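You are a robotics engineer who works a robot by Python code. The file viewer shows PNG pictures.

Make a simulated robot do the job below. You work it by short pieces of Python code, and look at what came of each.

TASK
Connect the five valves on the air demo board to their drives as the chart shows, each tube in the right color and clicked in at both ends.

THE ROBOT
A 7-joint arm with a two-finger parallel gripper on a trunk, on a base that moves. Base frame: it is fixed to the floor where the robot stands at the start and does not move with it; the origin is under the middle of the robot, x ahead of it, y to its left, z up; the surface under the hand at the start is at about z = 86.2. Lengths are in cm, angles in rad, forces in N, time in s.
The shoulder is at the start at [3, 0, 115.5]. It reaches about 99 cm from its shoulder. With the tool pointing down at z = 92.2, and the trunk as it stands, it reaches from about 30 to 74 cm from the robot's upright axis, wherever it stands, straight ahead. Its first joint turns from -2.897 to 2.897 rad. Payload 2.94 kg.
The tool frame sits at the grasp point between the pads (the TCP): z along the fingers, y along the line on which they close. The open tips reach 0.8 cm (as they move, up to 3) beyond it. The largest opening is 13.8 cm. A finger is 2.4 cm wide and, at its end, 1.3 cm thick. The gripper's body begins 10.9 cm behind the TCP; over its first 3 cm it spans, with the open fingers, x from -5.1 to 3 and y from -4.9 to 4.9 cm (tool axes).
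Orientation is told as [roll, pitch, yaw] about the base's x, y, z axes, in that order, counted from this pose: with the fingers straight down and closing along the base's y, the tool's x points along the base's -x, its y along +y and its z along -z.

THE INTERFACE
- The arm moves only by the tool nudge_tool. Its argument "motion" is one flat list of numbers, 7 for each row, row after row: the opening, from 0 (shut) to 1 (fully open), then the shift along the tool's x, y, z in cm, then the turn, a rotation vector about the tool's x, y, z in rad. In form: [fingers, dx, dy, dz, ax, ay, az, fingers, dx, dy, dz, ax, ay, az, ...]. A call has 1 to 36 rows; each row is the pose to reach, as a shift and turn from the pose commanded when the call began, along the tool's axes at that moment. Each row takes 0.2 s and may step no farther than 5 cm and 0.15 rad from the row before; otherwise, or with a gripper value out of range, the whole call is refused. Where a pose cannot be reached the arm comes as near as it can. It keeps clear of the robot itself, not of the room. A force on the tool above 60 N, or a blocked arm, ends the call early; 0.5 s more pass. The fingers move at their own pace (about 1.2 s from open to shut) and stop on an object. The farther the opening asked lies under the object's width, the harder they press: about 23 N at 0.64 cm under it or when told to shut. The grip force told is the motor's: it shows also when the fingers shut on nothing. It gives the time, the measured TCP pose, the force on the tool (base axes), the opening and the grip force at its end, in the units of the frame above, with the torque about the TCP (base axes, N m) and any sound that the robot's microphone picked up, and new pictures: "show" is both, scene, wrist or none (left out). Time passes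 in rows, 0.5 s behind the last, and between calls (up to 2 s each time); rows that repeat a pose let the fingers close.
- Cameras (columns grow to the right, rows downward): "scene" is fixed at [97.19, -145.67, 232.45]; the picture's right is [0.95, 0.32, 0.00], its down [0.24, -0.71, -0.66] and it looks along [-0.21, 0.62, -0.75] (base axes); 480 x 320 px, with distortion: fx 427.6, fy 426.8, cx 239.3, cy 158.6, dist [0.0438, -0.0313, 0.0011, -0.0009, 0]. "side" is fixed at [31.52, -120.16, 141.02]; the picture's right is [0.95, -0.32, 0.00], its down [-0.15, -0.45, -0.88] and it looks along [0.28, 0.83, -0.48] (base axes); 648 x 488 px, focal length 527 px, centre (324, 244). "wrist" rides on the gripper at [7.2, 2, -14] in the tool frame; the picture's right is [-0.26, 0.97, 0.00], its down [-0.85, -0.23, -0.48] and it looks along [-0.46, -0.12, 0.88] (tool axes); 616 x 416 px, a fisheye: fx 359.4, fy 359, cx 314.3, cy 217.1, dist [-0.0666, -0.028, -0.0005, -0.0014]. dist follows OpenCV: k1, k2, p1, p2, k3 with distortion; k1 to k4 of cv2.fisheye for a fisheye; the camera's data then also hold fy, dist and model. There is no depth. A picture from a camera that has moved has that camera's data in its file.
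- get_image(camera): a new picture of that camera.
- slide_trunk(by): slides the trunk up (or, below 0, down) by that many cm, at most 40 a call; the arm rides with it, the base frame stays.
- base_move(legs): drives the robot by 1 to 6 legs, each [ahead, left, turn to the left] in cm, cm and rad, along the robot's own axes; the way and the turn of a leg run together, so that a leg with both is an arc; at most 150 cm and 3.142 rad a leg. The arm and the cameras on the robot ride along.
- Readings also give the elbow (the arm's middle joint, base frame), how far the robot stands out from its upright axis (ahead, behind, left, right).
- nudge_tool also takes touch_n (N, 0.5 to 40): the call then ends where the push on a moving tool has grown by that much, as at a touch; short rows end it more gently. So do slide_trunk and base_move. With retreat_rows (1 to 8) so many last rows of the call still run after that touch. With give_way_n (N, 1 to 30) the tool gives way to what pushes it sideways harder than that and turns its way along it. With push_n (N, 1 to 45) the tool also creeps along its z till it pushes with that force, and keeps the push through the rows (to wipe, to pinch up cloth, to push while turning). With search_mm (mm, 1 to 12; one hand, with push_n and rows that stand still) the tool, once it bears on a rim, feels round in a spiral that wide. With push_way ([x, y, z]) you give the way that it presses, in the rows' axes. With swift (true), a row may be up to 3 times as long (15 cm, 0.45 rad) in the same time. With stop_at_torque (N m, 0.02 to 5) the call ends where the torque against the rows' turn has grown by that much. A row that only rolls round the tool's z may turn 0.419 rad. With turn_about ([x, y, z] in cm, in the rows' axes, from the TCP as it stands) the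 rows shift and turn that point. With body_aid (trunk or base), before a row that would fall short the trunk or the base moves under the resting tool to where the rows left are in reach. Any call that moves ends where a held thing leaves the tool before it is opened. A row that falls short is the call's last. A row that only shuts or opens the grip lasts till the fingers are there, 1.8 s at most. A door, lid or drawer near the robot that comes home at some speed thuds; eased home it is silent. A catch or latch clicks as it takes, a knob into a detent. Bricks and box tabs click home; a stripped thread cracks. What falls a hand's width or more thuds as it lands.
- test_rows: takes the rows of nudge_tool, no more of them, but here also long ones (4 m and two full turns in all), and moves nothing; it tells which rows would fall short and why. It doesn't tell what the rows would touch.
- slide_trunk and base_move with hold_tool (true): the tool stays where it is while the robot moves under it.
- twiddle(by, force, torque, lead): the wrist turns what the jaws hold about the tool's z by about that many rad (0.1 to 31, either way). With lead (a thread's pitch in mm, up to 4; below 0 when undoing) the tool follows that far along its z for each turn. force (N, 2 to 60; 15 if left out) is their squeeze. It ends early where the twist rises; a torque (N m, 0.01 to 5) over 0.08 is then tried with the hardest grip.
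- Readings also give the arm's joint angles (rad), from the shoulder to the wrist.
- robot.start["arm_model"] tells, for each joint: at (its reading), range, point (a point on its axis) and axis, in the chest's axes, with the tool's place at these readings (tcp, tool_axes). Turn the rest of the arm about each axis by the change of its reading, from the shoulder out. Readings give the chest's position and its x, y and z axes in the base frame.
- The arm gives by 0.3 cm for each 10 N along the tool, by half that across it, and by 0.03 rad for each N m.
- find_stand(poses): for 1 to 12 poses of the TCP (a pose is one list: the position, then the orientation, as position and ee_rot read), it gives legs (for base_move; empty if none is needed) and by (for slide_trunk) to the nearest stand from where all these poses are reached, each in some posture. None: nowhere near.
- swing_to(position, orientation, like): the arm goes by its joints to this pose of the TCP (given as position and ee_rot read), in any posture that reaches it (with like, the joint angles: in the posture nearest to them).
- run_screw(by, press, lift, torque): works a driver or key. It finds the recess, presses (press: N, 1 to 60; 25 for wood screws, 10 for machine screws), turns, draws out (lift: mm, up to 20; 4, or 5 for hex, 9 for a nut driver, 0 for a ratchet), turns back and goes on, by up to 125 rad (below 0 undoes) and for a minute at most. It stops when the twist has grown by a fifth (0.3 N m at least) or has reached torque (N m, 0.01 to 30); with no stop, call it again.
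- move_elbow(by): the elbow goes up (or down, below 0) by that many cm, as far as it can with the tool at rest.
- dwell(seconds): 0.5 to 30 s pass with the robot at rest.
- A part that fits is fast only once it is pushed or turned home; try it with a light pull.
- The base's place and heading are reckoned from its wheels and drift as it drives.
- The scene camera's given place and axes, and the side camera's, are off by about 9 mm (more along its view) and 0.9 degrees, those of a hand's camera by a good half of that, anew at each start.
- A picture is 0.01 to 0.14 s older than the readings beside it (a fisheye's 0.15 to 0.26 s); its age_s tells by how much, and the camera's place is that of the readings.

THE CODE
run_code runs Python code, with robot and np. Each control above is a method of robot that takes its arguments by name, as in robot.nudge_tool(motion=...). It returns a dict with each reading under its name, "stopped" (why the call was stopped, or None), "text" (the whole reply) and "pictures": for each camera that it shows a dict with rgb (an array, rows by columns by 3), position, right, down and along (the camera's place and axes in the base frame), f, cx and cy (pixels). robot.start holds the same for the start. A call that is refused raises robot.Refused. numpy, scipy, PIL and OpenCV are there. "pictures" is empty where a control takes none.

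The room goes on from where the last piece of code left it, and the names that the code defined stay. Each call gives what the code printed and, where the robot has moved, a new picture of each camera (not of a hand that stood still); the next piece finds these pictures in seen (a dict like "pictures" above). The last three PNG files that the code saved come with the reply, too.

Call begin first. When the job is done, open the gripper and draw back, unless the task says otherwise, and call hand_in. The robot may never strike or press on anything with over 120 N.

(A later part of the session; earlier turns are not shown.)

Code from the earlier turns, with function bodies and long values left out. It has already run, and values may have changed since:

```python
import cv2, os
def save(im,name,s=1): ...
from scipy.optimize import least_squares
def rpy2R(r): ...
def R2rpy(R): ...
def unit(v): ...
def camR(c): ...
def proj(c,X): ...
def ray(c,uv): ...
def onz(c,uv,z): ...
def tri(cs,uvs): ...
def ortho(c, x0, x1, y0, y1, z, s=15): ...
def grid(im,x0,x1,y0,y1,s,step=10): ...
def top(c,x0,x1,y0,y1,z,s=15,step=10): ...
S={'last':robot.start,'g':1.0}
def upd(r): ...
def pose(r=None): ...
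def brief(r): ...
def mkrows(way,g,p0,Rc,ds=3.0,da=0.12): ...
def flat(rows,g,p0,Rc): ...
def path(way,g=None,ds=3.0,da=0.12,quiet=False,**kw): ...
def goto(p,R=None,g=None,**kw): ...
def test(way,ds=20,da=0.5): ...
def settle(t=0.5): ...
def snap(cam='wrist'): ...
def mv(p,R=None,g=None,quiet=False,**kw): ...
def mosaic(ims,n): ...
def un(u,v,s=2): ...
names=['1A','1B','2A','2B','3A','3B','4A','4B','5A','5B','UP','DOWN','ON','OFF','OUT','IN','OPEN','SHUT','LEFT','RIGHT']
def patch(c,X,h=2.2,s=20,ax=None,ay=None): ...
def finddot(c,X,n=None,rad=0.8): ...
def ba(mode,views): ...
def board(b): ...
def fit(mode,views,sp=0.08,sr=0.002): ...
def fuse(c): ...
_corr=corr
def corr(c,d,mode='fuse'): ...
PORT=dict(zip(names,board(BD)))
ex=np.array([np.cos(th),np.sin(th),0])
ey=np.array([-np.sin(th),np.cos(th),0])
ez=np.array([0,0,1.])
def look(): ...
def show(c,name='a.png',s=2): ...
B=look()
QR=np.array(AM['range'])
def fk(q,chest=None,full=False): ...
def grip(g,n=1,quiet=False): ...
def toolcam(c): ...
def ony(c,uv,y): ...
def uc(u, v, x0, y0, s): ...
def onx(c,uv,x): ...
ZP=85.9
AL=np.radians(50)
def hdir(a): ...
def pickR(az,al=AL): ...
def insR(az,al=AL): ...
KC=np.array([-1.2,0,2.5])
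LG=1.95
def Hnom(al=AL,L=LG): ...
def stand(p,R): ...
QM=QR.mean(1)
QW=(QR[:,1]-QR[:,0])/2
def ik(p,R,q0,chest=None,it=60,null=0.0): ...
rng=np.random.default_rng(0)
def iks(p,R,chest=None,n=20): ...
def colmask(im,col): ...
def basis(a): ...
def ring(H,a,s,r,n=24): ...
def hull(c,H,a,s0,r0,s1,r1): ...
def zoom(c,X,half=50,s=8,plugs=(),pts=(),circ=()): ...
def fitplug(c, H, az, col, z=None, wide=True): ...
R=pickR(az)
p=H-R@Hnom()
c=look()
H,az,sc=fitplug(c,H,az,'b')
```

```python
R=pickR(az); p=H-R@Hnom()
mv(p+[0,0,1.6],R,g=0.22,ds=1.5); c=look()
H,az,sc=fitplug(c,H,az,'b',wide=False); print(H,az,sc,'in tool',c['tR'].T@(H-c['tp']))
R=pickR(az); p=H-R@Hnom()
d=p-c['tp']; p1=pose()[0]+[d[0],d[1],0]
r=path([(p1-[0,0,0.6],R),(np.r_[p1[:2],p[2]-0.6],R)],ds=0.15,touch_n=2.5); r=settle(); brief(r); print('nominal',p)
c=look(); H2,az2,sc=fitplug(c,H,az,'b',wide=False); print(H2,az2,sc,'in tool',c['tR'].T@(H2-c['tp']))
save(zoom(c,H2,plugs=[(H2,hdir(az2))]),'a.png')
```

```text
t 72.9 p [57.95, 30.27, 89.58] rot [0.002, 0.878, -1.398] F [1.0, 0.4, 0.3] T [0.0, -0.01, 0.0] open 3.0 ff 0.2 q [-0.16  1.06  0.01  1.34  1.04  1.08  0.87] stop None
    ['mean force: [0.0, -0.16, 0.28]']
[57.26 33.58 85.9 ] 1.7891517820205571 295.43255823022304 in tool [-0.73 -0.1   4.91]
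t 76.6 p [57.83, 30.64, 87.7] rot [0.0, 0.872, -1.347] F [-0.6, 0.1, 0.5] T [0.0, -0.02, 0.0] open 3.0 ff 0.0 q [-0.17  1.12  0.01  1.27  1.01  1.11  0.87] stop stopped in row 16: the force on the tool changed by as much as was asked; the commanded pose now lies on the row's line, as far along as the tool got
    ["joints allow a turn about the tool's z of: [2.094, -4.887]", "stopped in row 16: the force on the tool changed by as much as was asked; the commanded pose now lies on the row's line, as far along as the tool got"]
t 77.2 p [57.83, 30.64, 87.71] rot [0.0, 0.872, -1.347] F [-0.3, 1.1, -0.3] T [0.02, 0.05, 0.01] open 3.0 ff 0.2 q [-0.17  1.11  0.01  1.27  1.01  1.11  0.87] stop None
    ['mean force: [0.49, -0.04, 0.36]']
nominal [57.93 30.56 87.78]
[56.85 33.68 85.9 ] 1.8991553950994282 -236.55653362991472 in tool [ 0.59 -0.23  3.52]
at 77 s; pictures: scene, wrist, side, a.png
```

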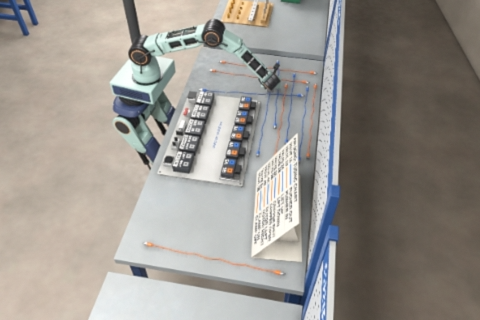

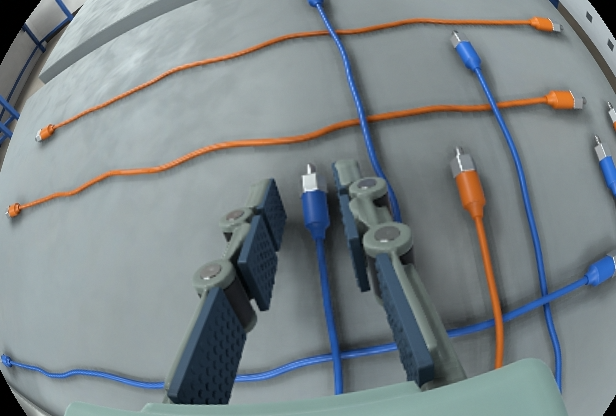

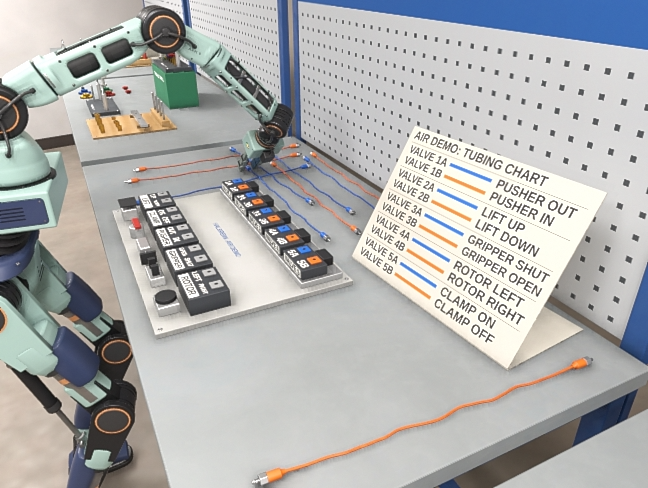

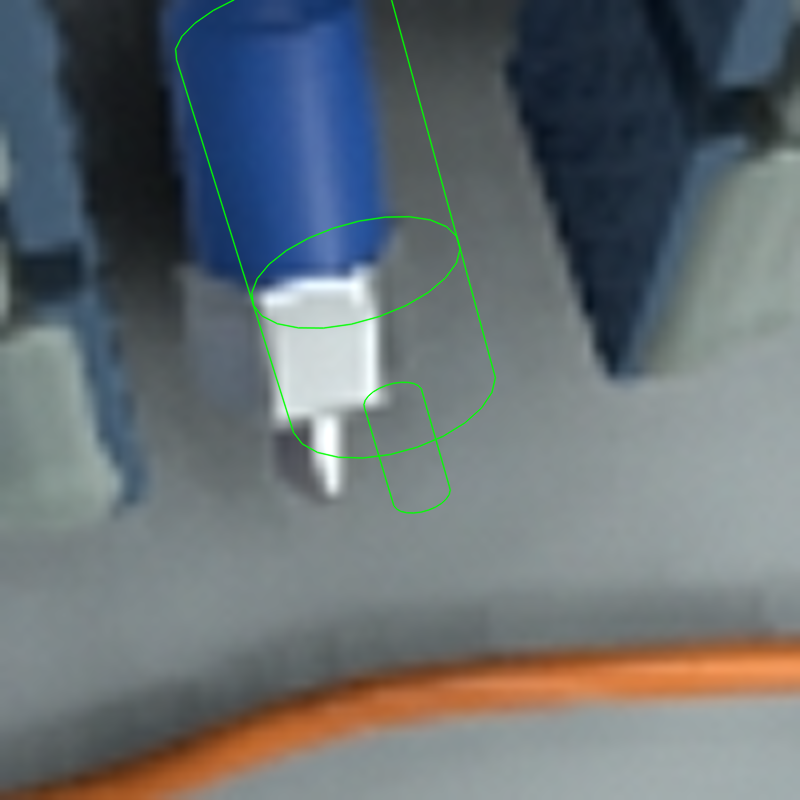

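```python
def colmask(im,col):
    f=im.astype(float); r,g,b=f[...,0],f[...,1],f[...,2]
    if col=='b': return np.clip((b-g-0.18*b-12)/14,0,1)
    return np.clip(((r-b)/(r+15)-0.2)/0.25,0,1)
H2,az2,sc=fitplug(c,H,az,'b',wide=False); print(H2,az2,sc,'in tool',c['tR'].T@(H2-c['tp']))
z1=zoom(c,H2,plugs=[(H2,hdir(az2))])
grip(0.0); settle(); c=look(); z2=zoom(c,H2)
mv(pose()[0]+[0,0,4],ds=1); c=look(); T=toolcam(c); z3=zoom(T,Hnom(),plugs=[(Hnom(),[np.cos(AL),0,np.sin(AL)])])
save(mosaic([z1,z2,z3],3),'a.png',0.75)
```

```text
[57.41 33.45 85.9 ] 1.7538677392301993 755.6090277520611 in tool [0.36 0.26 3.25]
t 78.2 p [57.92, 30.82, 87.88] rot [0.001, 0.872, -1.347] F [0.9, 0.3, 0.5] T [0.04, 0.0, -0.02] open 1.28 ff 22.5 q [-0.17  1.12  0.01  1.27  1.01  1.11  0.87] stop None
    ['mean force: [0.28, 0.18, 0.14]', "joints allow a turn about the tool's z of: [2.094, -4.887]"]
t 80.4 p [57.74, 30.62, 91.56] rot [0.0, 0.872, -1.346] F [0.0, 0.3, 0.0] T [0.0, -0.01, 0.0] open 1.28 ff 23.7 q [-0.17  1.04  0.    1.3   1.    1.14  0.91] stop None
    ['mean force: [-0.07, 0.13, -0.29]']
at 80 s; pictures: scene, wrist, side, a.png
```

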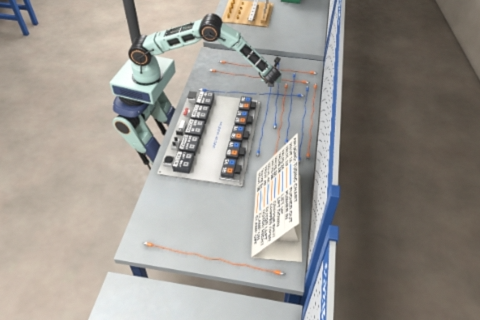

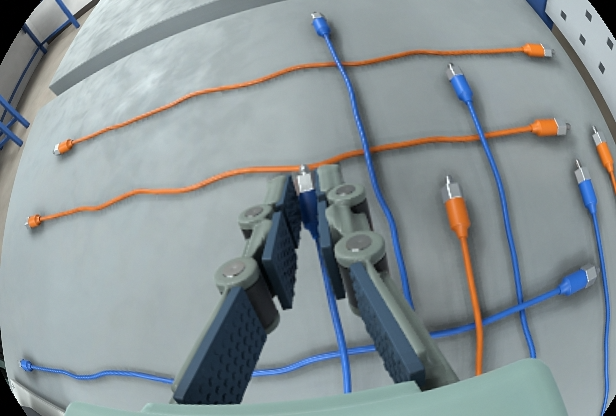

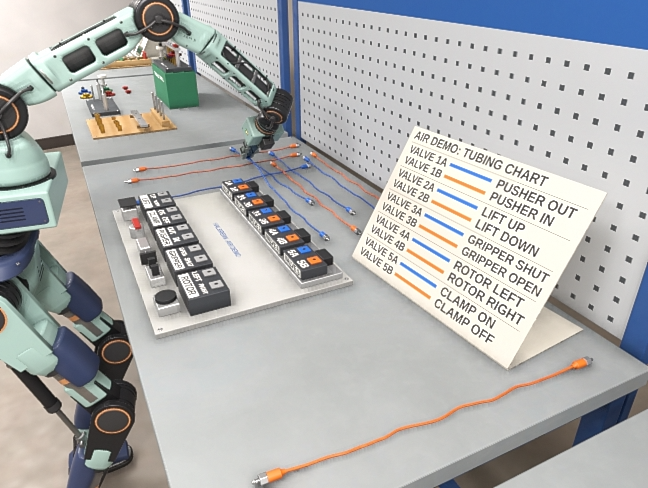

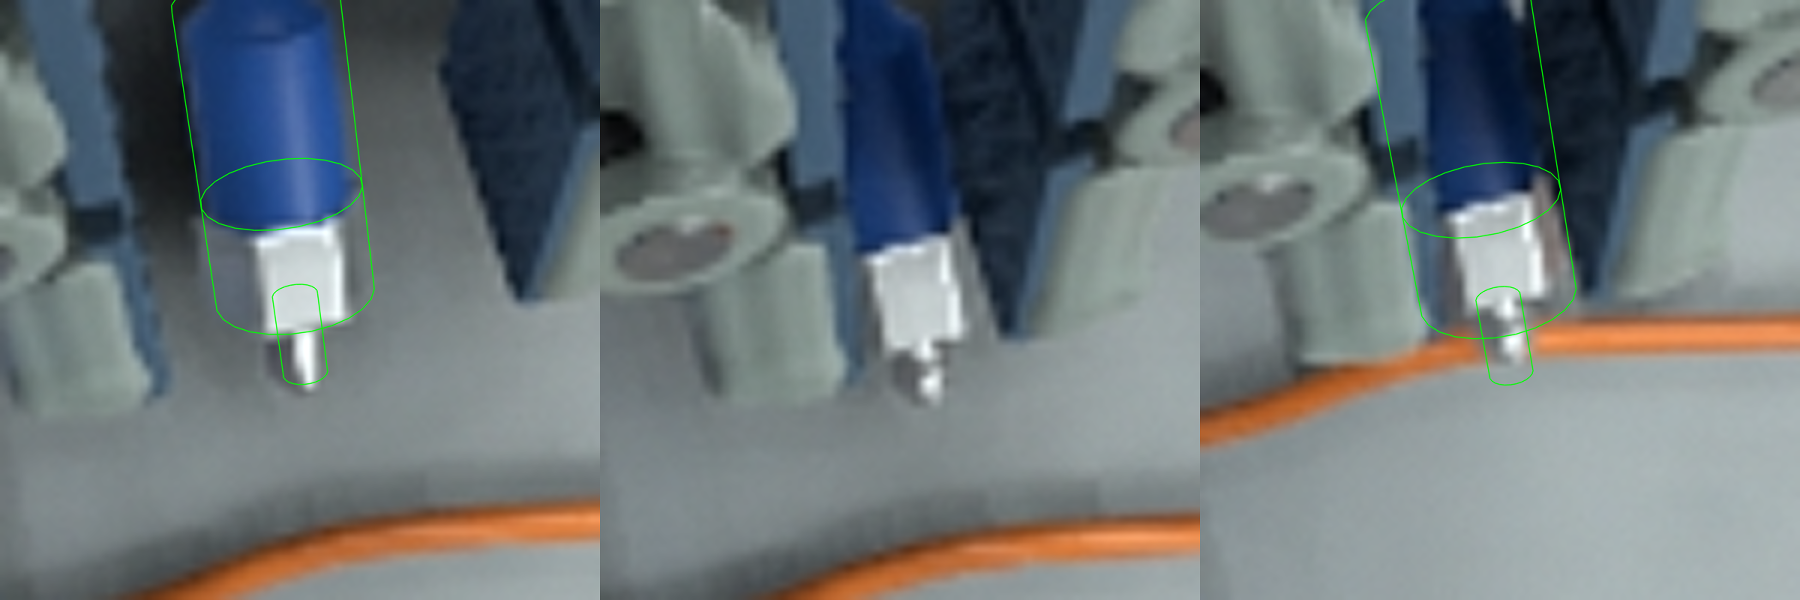

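```python
AV=np.array([np.cos(AL),0,np.sin(AL)])
def rel(d,g=None,ds=1.0,**kw):
    p,R=pose(); return mv(p+np.array(d,float),R,g=g,ds=ds,**kw)
def down(dz,n=2.5,ds=0.15,g=None):
    p,R=pose(); r=goto(p-[0,0,dz],R,g=g,ds=ds,touch_n=n,quiet=True); return r
rel([0,0,-3]); r=down(1.4); brief(r)
grip(0.2); rel(-0.32*hdir(az)+[0,0,0.3],quiet=True); down(0.8); settle(); c=look()
H2,az2,sc=fitplug(c,H,az,'b',wide=False); Ht=c['tR'].T@(H2-c['tp']); print(H2,az2,sc,'in tool',Ht,Ht@AV)
grip(0.0); rel([0,0,4]); c=look(); T=toolcam(c)
save(zoom(T,Hnom(),plugs=[(Hnom(),AV)]),'a.png')
```

```text
t 81.8 p [57.91, 30.68, 88.79] rot [0.0, 0.871, -1.348] F [-0.2, 0.2, 0.4] T [-0.02, -0.02, 0.02] open 1.28 ff 22.6 q [-0.17  1.1   0.01  1.28  1.    1.11  0.88] stop None
    ['mean force: [-0.01, 0.32, -0.14]']
t 84.1 p [57.9, 30.58, 87.9] rot [0.0, 0.873, -1.346] F [0.2, -0.8, 0.3] T [0.0, 0.03, 0.01] open 1.28 ff 22.7 q [-0.16  1.12  0.02  1.26  1.    1.11  0.88] stop stopped in row 9: the force on the tool changed by as much as was asked; the commanded pose now lies on the row's line, as far along as the tool got
    ["joints allow a turn about the tool's z of: [2.094, -4.887]", "stopped in row 9: the force on the tool changed by as much as was asked; the commanded pose now lies on the row's line, as far along as the tool got"]
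t 84.1 p [57.9, 30.58, 87.9] rot [0.0, 0.873, -1.346] F [0.2, -0.8, 0.3] T [0.0, 0.03, 0.01] open 1.28 ff 22.7 q [-0.16  1.12  0.02  1.26  1.    1.11  0.88] stop stopped in row 9: the force on the tool changed by as much as was asked; the commanded pose now lies on the row's line, as far along as the tool got
    ["joints allow a turn about the tool's z of: [2.094, -4.887]", "stopped in row 9: the force on the tool changed by as much as was asked; the commanded pose now lies on the row's line, as far along as the tool got"]
t 85.0 p [57.89, 30.57, 87.9] rot [0.0, 0.873, -1.346] F [0.2, -0.8, -0.8] T [0.03, 0.04, -0.01] open 2.77 ff 0.1 q [-0.16  1.12  0.02  1.27  1.    1.11  0.88] stop None
    ['mean force: [0.29, 0.15, -0.04]', "joints allow a turn about the tool's z of: [2.094, -4.887]"]
t 87.7 p [57.95, 30.41, 87.78] rot [0.0, 0.873, -1.346] F [0.7, -0.2, 0.4] T [-0.03, -0.02, -0.02] open 2.77 ff 0.1 q [-0.16  1.12  0.02  1.26  1.    1.11  0.87] stop stopped in row 5: the force on the tool changed by as much as was asked; the commanded pose now lies on the row's line, as far along as the tool got
    ["joints allow a turn about the tool's z of: [2.094, -4.887]", "stopped in row 5: the force on the tool changed by as much as was asked; the commanded pose now lies on the row's line, as far along as the tool got"]
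[57.24 33.48 85.9 ] 1.8449580889230277 723.8846542241674 in tool [ 0.59 -0.06  3.61] 3.139176007288224
t 88.9 p [57.95, 30.41, 87.77] rot [0.0, 0.873, -1.346] F [-1.2, 0.1, 0.5] T [-0.01, -0.01, -0.01] open 1.29 ff 22.4 q [-0.16  1.12  0.02  1.26  1.    1.11  0.87] stop None
    ['mean force: [0.06, 0.21, 0.22]', "joints allow a turn about the tool's z of: [2.094, -4.887]"]
t 90.7 p [57.89, 30.48, 91.81] rot [0.0, 0.873, -1.346] F [-0.3, -0.6, -0.2] T [-0.02, -0.03, 0.0] open 1.29 ff 23.0 q [-0.16  1.04  0.01  1.3   0.99  1.14  0.92] stop None
    ['mean force: [0.02, -0.19, -0.5]']
at 91 s; pictures: scene, wrist, side, a.png
```

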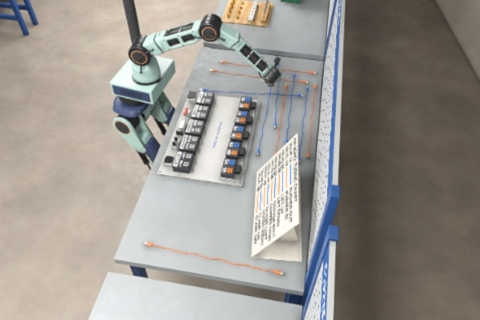

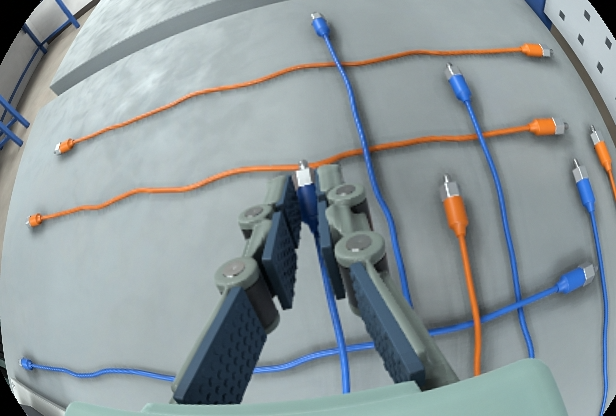

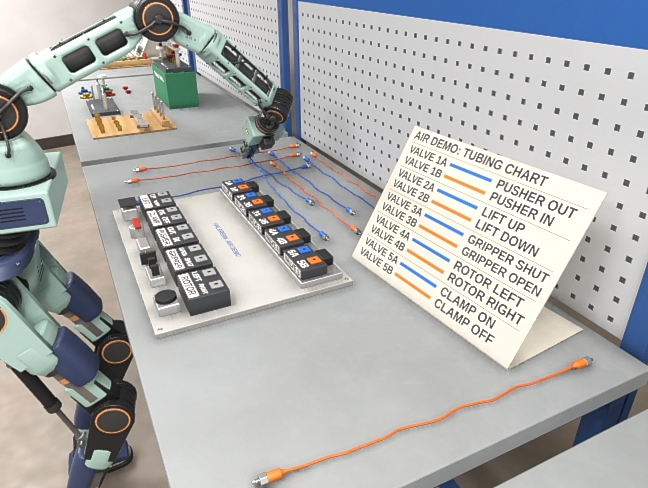

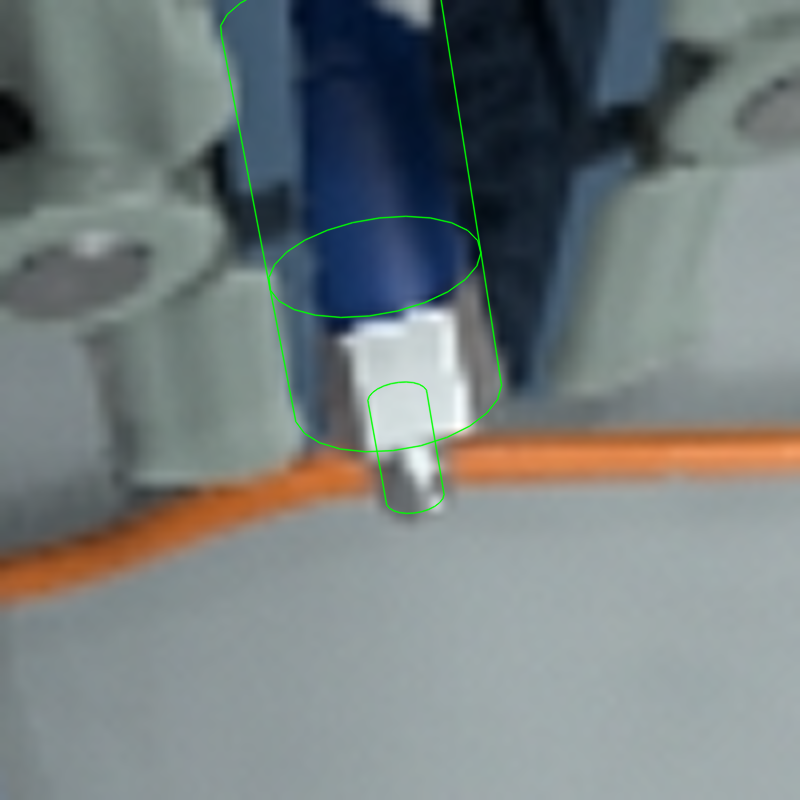

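```python
Hh=np.array([0.59,0.03,3.62])
Ri=insR(0.14); pi_=PORT['3A']-Ri@Hh
way=[([57,25,99],pose()[1]),([55,8,102],rpy2R([0,0,-0.8])),(pi_+[0,0,5],Ri)]
print(test(way))
path(way[:2],ds=2,da=0.1); settle(); s1=snap('side')
path(way[2:],ds=2,da=0.1); brief(settle()); c=look(); s2=snap('side')
save(mosaic([s1['rgb'][100:340,100:420],s2['rgb'][100:340,100:420]],2),'a.png',3)
Hw=c['tp']+c['tR']@Hh
save(zoom(c,Hw-[0,0,2],half=80,s=5,plugs=[(Hw,c['tR']@AV)],pts=[PORT['3A']]),'b.png')
```

```text
every row is in reach
t 94.3 p [54.8, 7.97, 101.96] rot [-0.002, -0.001, -0.801] F [0.0, 0.6, -0.2] T [-0.01, 0.02, -0.01] open 1.29 ff 23.2 q [-0.37  0.55 -0.3   1.61  0.18  1.02  0.82] stop None
    ["joints allow a turn about the tool's z of: [2.793, -4.712]"]
t 97.7 p [52.24, -9.46, 98.61] rot [-0.003, -0.705, 0.138] F [-0.6, 1.0, 0.2] T [-0.01, -0.05, -0.04] open 1.29 ff 22.9 q [ 1.14  0.48  0.88  2.34  0.04 -0.13 -0.62] stop None
    ["joints allow a turn about the tool's z of: [5.585, -3.665]"]
t 98.3 p [52.23, -9.65, 98.43] rot [-0.004, -0.701, 0.135] F [0.5, 0.1, -0.8] T [-0.03, 0.05, 0.03] open 1.29 ff 22.7 q [ 1.14  0.47  0.88  2.33  0.05 -0.13 -0.62] stop None
    ['mean force: [0.14, 0.26, -0.49]']
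at 98 s; pictures: scene, wrist, side, a.png, b.png
```

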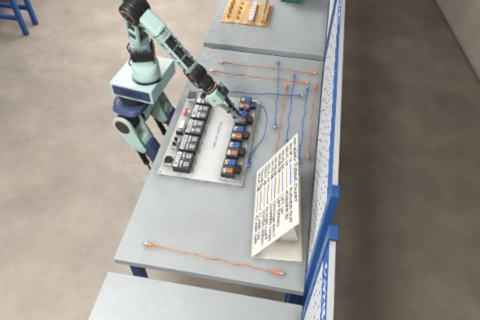

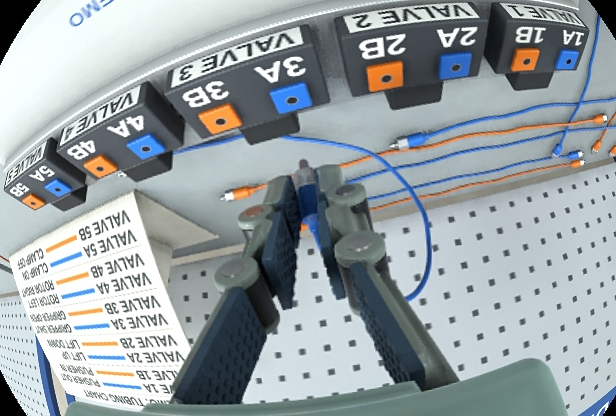

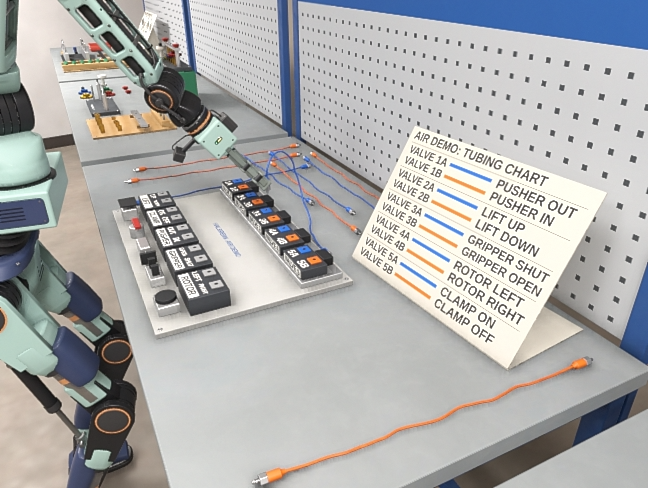

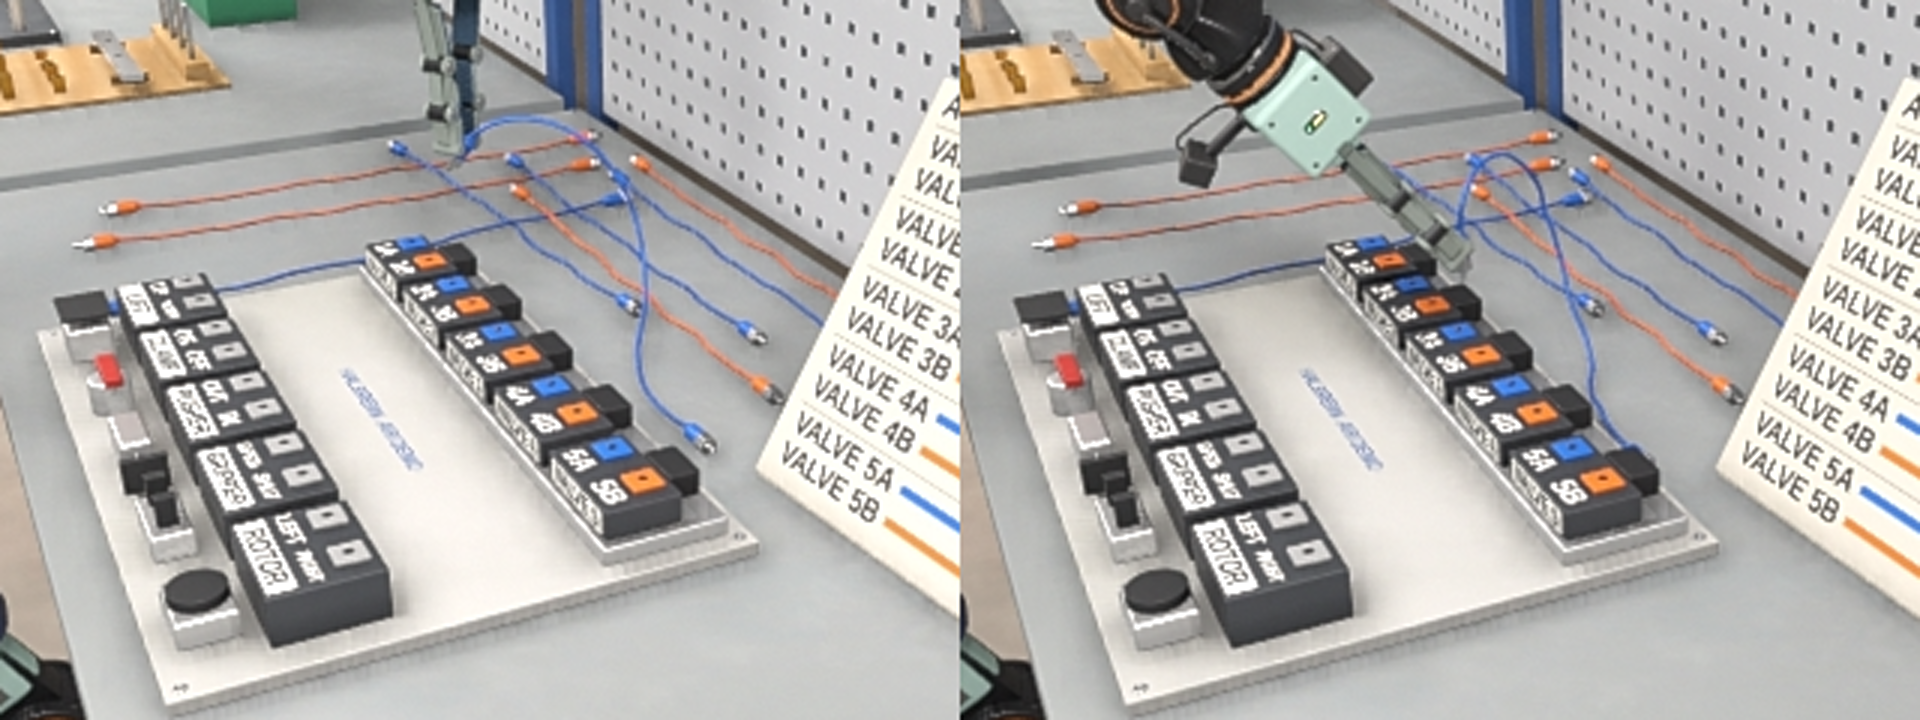

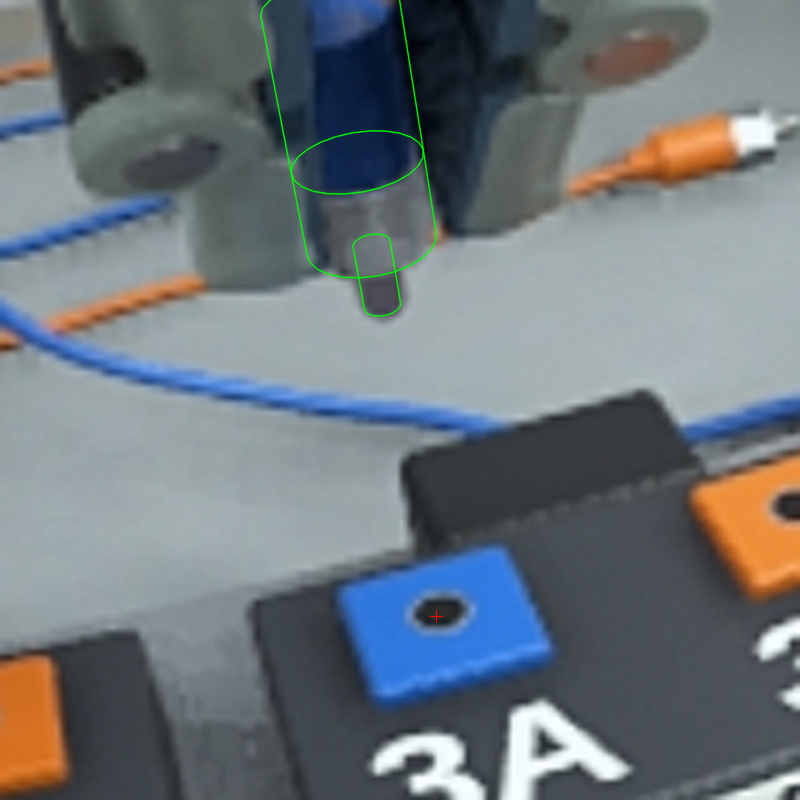

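```python
def locate(c,skip=(),sp=0.08,sr=0.0015,verbose=True,rad=0.6):
    obs=[]
    for n in names:
        if n in skip or n in DONE: continue
        uv=proj(c,PORT[n])[0]; d=PORT[n]-c['position']
        if not(8<uv[0]<608 and 8<uv[1]<408) or np.linalg.norm(d)>45 or unit(d)@c['along']<0.4: continue
        uv=finddot(c,PORT[n],rad=rad)
        if uv is not None: obs.append((n,uv))
    if not obs: print('no ports seen'); return c
    X=np.array([PORT[n] for n,_ in obs]); U=np.array([u for _,u in obs])
    f=lambda d:np.r_[(proj(_corr(c,d,'cam'),X)-U).ravel()/0.3,d[:3]/sp,d[3:]/sr]
    s=least_squares(f,np.zeros(6),loss='soft_l1',f_scale=2,x_scale=[1,1,1,.02,.02,.02]); c2=_corr(c,s.x,'cam')
    dR=camR(c2)@camR(c).T; c2['tR']=dR@c['tR']; c2['tp']=c2['position']+dR@(c['tp']-c['position'])
    if verbose: print('locate',[n for n,_ in obs],'res',np.abs(proj(c2,X)-U).max(1).round(1),'shift',c2['tp']-c['tp'])
    return c2
DONE=set()
c=locate(c)
def tipw(c): return c['tp']+c['tR']@(Hh+0.8*AV)
def nudge(d,ds=0.5,g=None,**kw):
    p,R=pose(); return goto(p+np.array(d,float),R,g=g,ds=ds,quiet=True,**kw)
def servo(n,h,it=3,tol=0.06):
    for i in range(it+1):
        c=locate(look(),verbose=(i==it)); e=PORT[n]+[0,0,h]-tipw(c); print('err',e,'tilt',c['tR']@AV)
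        if (np.abs(e[:2]).max()<tol and abs(e[2])<0.2) or i==it: break
        nudge(e); settle()
    return c
c=servo('3A',0.5)
Hw=c['tp']+c['tR']@Hh
save(zoom(c,Hw-[0,0,.8],half=50,s=8,plugs=[(Hw,c['tR']@AV)],pts=[PORT['3A']]),'b.png')
```

```text
locate ['1A', '1B', '2A', '2B', '3A', '3B', '4A', '4B', '5A', '5B'] res [0.1 0.1 0.1 0.  0.1 0.1 0.  0.1 0.  0.1] shift [ 0.    0.05 -0.06]
err [-0.3  -0.05 -3.78] tilt [ 0. -0. -1.]
err [0.08 0.1  0.02] tilt [ 0. -0. -1.]
err [-0.02  0.06  0.12] tilt [ 0. -0. -1.]
locate ['1A', '1B', '2A', '2B', '3B', '4A', '4B', '5A', '5B'] res [0.1 0.  0.1 0.1 0.1 0.1 0.1 0.2 0.1] shift [ 0.09 -0.04 -0.06]
err [-0.07 -0.05 -0.09] tilt [ 0. -0. -1.]
at 103 s; pictures: scene, wrist, side, b.png
```

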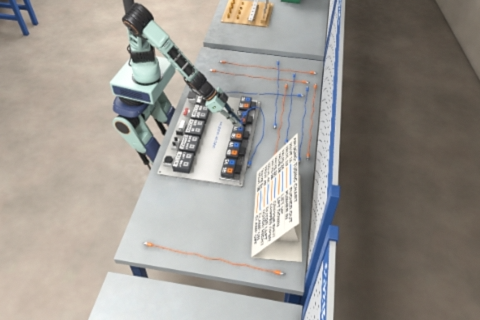

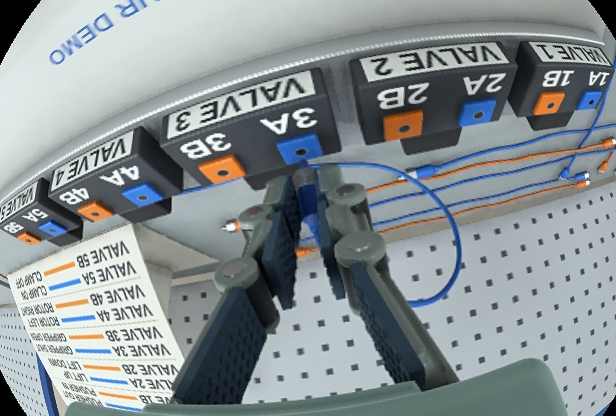

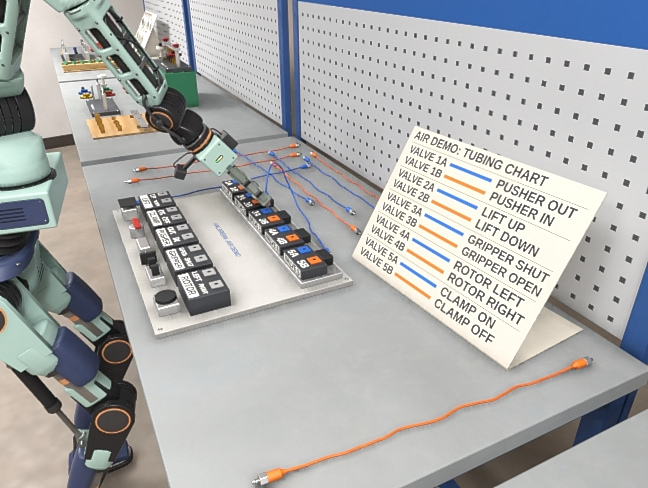

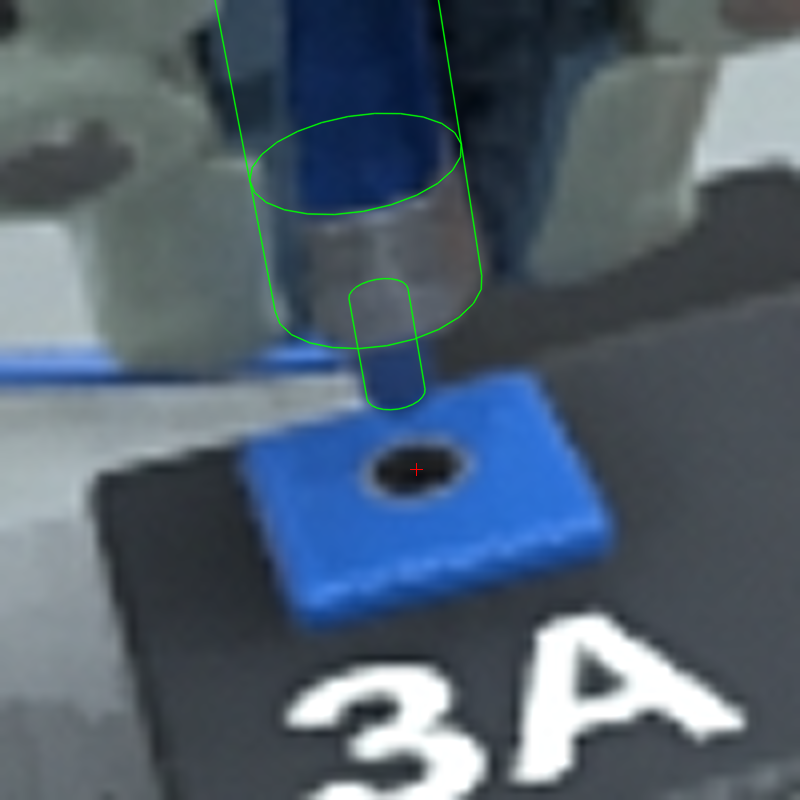

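```python
r=nudge([-0.05,-0.03,-1.5],ds=0.1,touch_n=4); brief(settle())
c=locate(look()); print(tipw(c)-PORT['3A'])
Hw=c['tp']+c['tR']@Hh
save(zoom(c,Hw-[0,0,.3],half=50,s=8,plugs=[(Hw,c['tR']@AV)],pts=[PORT['3A']]),'b.png')
```

```text
t 105.2 p [51.96, -9.56, 94.51] rot [-0.008, -0.705, 0.143] F [0.1, -0.8, 2.0] T [-0.01, -0.03, 0.01] open 1.29 ff 22.6 q [ 1.08  0.59  0.81  2.35  0.09 -0.25 -0.74] stop stopped in row 7: the force on the tool changed by as much as was asked; the commanded pose now lies on the row's line, as far along as the tool got
    ["joints allow a turn about the tool's z of: [5.585, -4.712]", "stopped in row 7: the force on the tool changed by as much as was asked; the commanded pose now lies on the row's line, as far along as the tool got"]
t 105.7 p [51.97, -9.56, 94.51] rot [-0.008, -0.705, 0.143] F [0.6, -1.4, 1.1] T [-0.01, -0.01, -0.01] open 1.29 ff 22.8 q [ 1.08  0.59  0.81  2.35  0.09 -0.25 -0.74] stop None
    ['mean force: [0.02, 0.19, 1.0]']
locate ['1A', '1B', '2A', '2B', '3B', '4A', '4B', '5A', '5B'] res [0.2 0.  0.1 0.1 0.1 0.1 0.  0.2 0.1] shift [ 0.02 -0.05 -0.06]
[0.01 0.05 0.26]
at 106 s; pictures: scene, wrist, side, b.png
```

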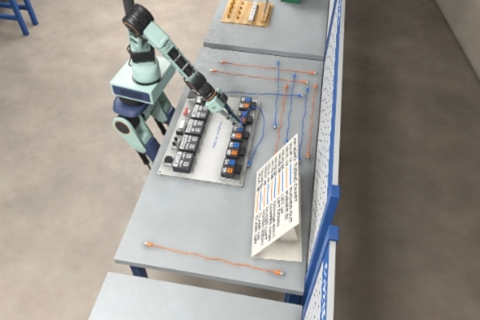

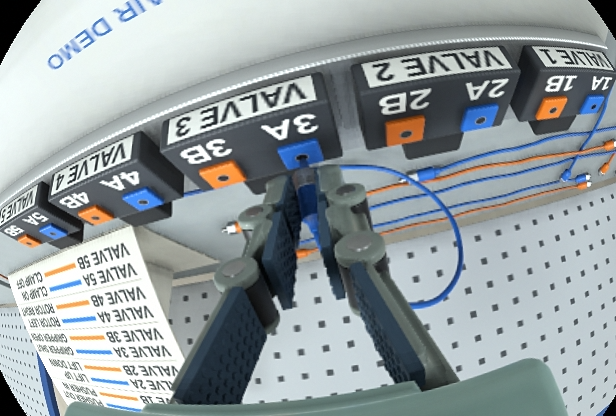

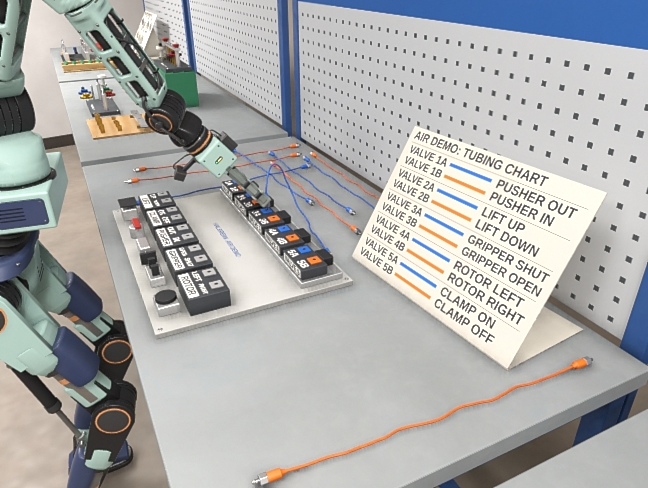

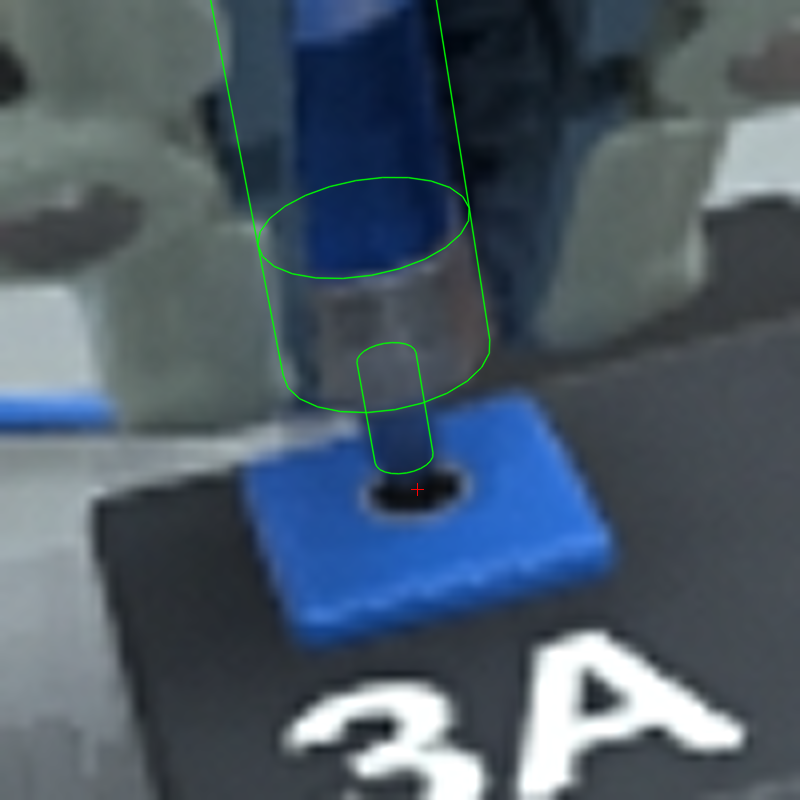

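```python
def state(n,name='b.png',ret=False):
    c=locate(look(),verbose=False); e=tipw(c)-PORT[n]; print('tip-port (ahead,left,up)',np.array([e@ex,e@ey,e[2]]))
    Hw=c['tp']+c['tR']@Hh
    im=zoom(c,Hw-[0,0,.3],half=50,s=8,plugs=[(Hw,c['tR']@AV)],pts=[PORT[n]])
    if ret: return c,im
    save(im,name); return c
nudge([0,0,0.3]); nudge(-0.25*ex-0.05*ey); settle(); state('3A','a.png')
r=nudge([0,0,-1.4],ds=0.1,touch_n=4); brief(settle())
c=state('3A')
```

```text
tip-port (ahead,left,up) [-0.23  0.01  0.45]
t 109.5 p [51.7, -9.69, 94.31] rot [-0.001, -0.699, 0.14] F [0.4, 0.0, 0.3] T [-0.01, -0.06, -0.01] open 1.29 ff 22.7 q [ 1.09  0.6   0.81  2.35  0.09 -0.24 -0.73] stop stopped in row 9: the force on the tool changed by as much as was asked; the commanded pose now lies on the row's line, as far along as the tool got
    ["joints allow a turn about the tool's z of: [5.585, -4.712]", "stopped in row 9: the force on the tool changed by as much as was asked; the commanded pose now lies on the row's line, as far along as the tool got"]
t 110.0 p [51.7, -9.69, 94.31] rot [-0.001, -0.699, 0.14] F [1.0, -0.6, 0.0] T [-0.02, -0.03, 0.01] open 1.29 ff 22.8 q [ 1.09  0.6   0.81  2.35  0.09 -0.24 -0.73] stop None
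    ['mean force: [0.55, -0.44, 0.23]']
tip-port (ahead,left,up) [-0.22  0.06  0.03]
at 110 s; pictures: scene, wrist, side, a.png, b.png
```

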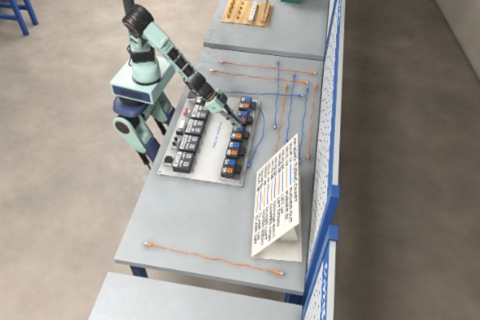

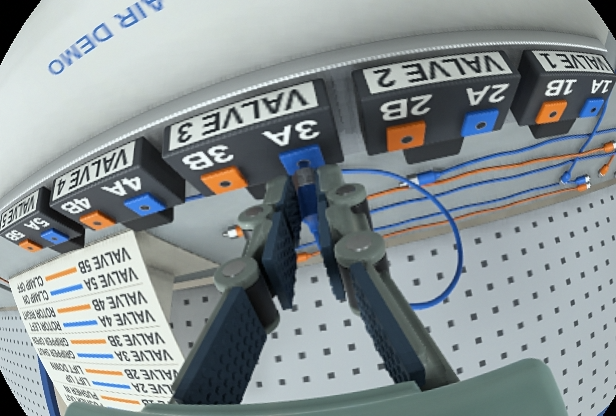

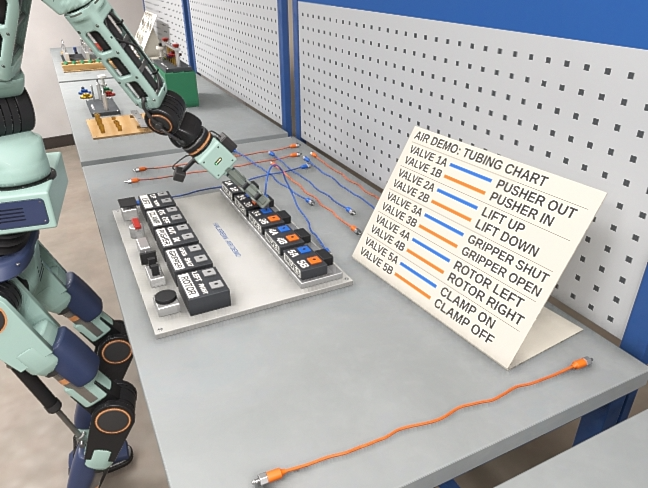

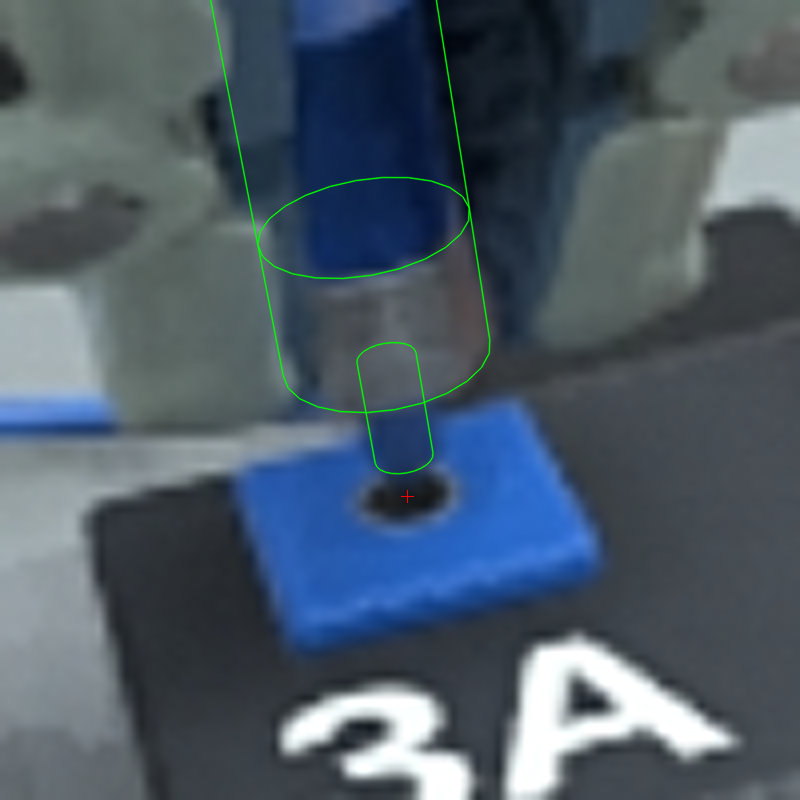

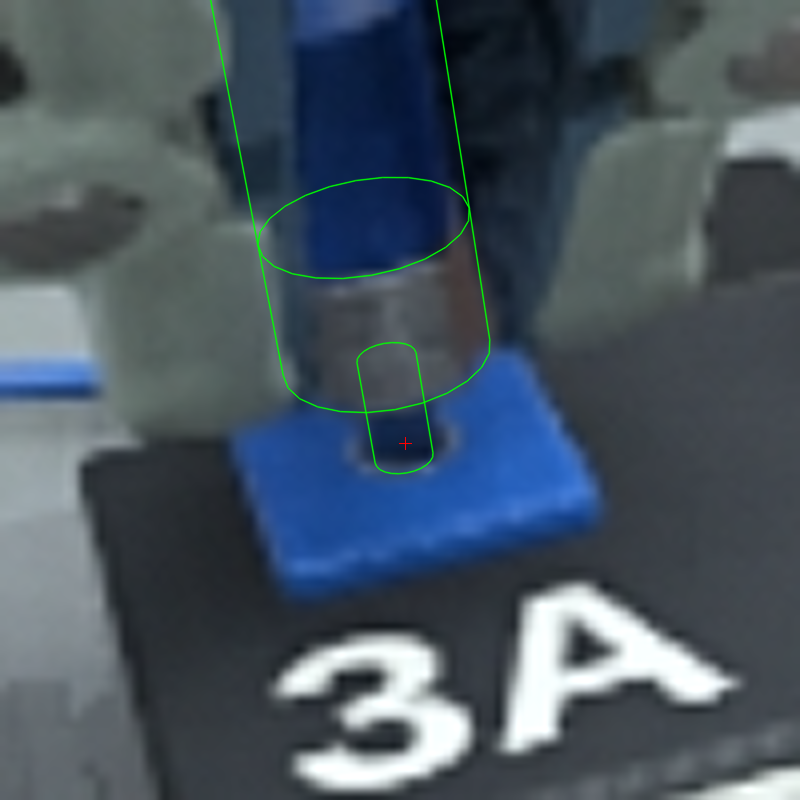

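```python
def sounds(r): return [l for l in r['text'].split('\n') if 'sound' in l or 'click' in l or 'heard' in l]
def steps(n,dz=0.12,k=8,fmax=16):
    for i in range(k):
        r=nudge([0,0,-dz]); s=sounds(r); r=settle(); s+=sounds(r)
        c=locate(look(),verbose=False); e=tipw(c)-PORT[n]; Fm=np.array(r['mean force'])
        print(np.array([e@ex,e@ey,e[2]]),'F',np.array([Fm@ex,Fm@ey,Fm[2]]),r['opening'],s)
        if Fm[2]>fmax or np.hypot(*Fm[:2])>8 or s: break
steps('3A'); c=state('3A')
```

```text
[-0.23  0.05  0.03] F [-0.16  0.01  2.59] 1.29 []
[-0.23  0.05  0.01] F [-0.51  0.39  4.3 ] 1.29 []
[-0.22  0.05 -0.06] F [-0.87  0.31  5.28] 1.29 []
[-0.22  0.04 -0.13] F [-1.    0.77  7.7 ] 1.29 []
[-0.21  0.02 -0.21] F [-0.78  0.53  8.8 ] 1.29 []
[-0.2   0.01 -0.24] F [-0.76  0.47 10.8 ] 1.29 []
[-0.19  0.01 -0.51] F [-0.34  0.76  9.19] 1.29 []
[-0.18  0.01 -0.65] F [-0.51  0.84  8.64] 1.29 ['heard: snap']
tip-port (ahead,left,up) [-0.18  0.01 -0.65]
at 117 s; pictures: scene, wrist, side, b.png
```

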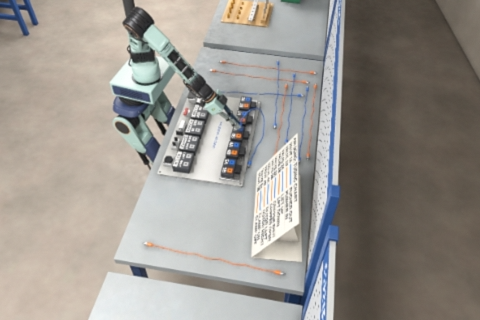

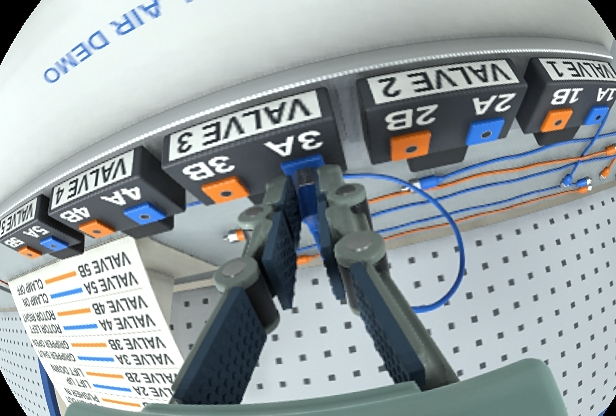

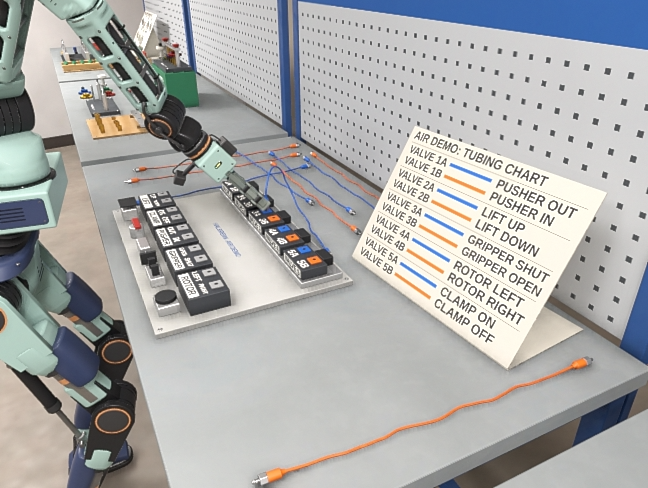

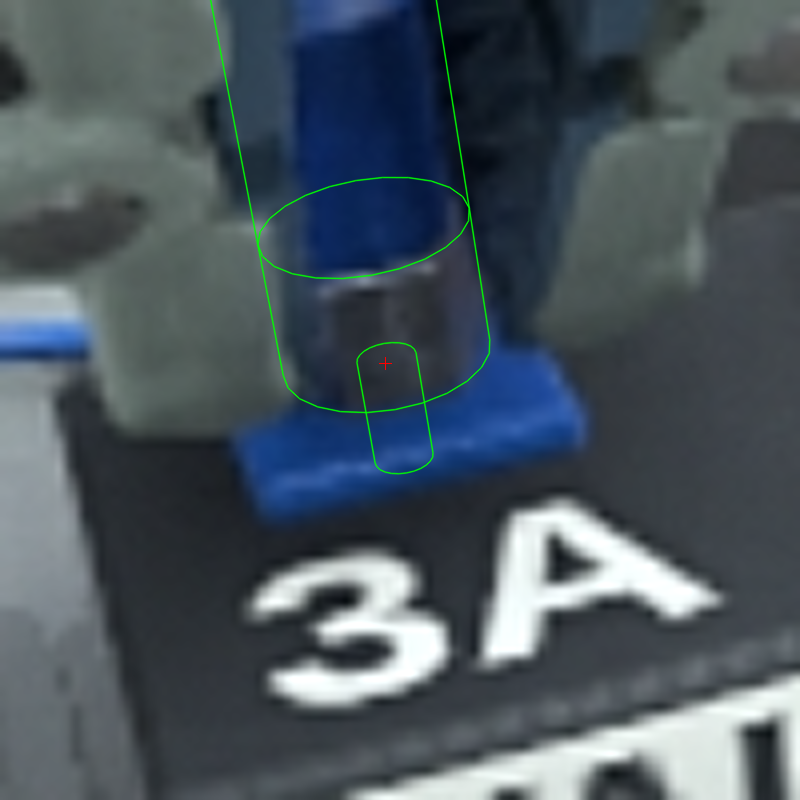

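```python
steps('3A',k=3,fmax=13)
print('pull'); 
def pull(n,dz=0.15,k=10,f=-3):
    for i in range(k):
        r=nudge([0,0,dz]); s=sounds(r); r=settle(); s+=sounds(r); Fm=np.array(r['mean force'])
        if Fm[2]<f or s: break
    c=locate(look(),verbose=False); e=tipw(c)-PORT[n]
    print('pull',i,np.array([e@ex,e@ey,e[2]]),'F',np.array([Fm@ex,Fm@ey,Fm[2]]),r['opening'],s)
pull('3A')
```

```text
[-0.18  0.01 -0.68] F [-0.99  1.58 11.18] 1.29 []
[-0.18  0.   -0.68] F [-1.64  0.26 13.66] 1.29 []
pull
pull 4 [-0.21  0.01 -0.68] F [-0.02 -0.1  -5.66] 1.29 []
at 123 s; pictures: scene, wrist, side
```

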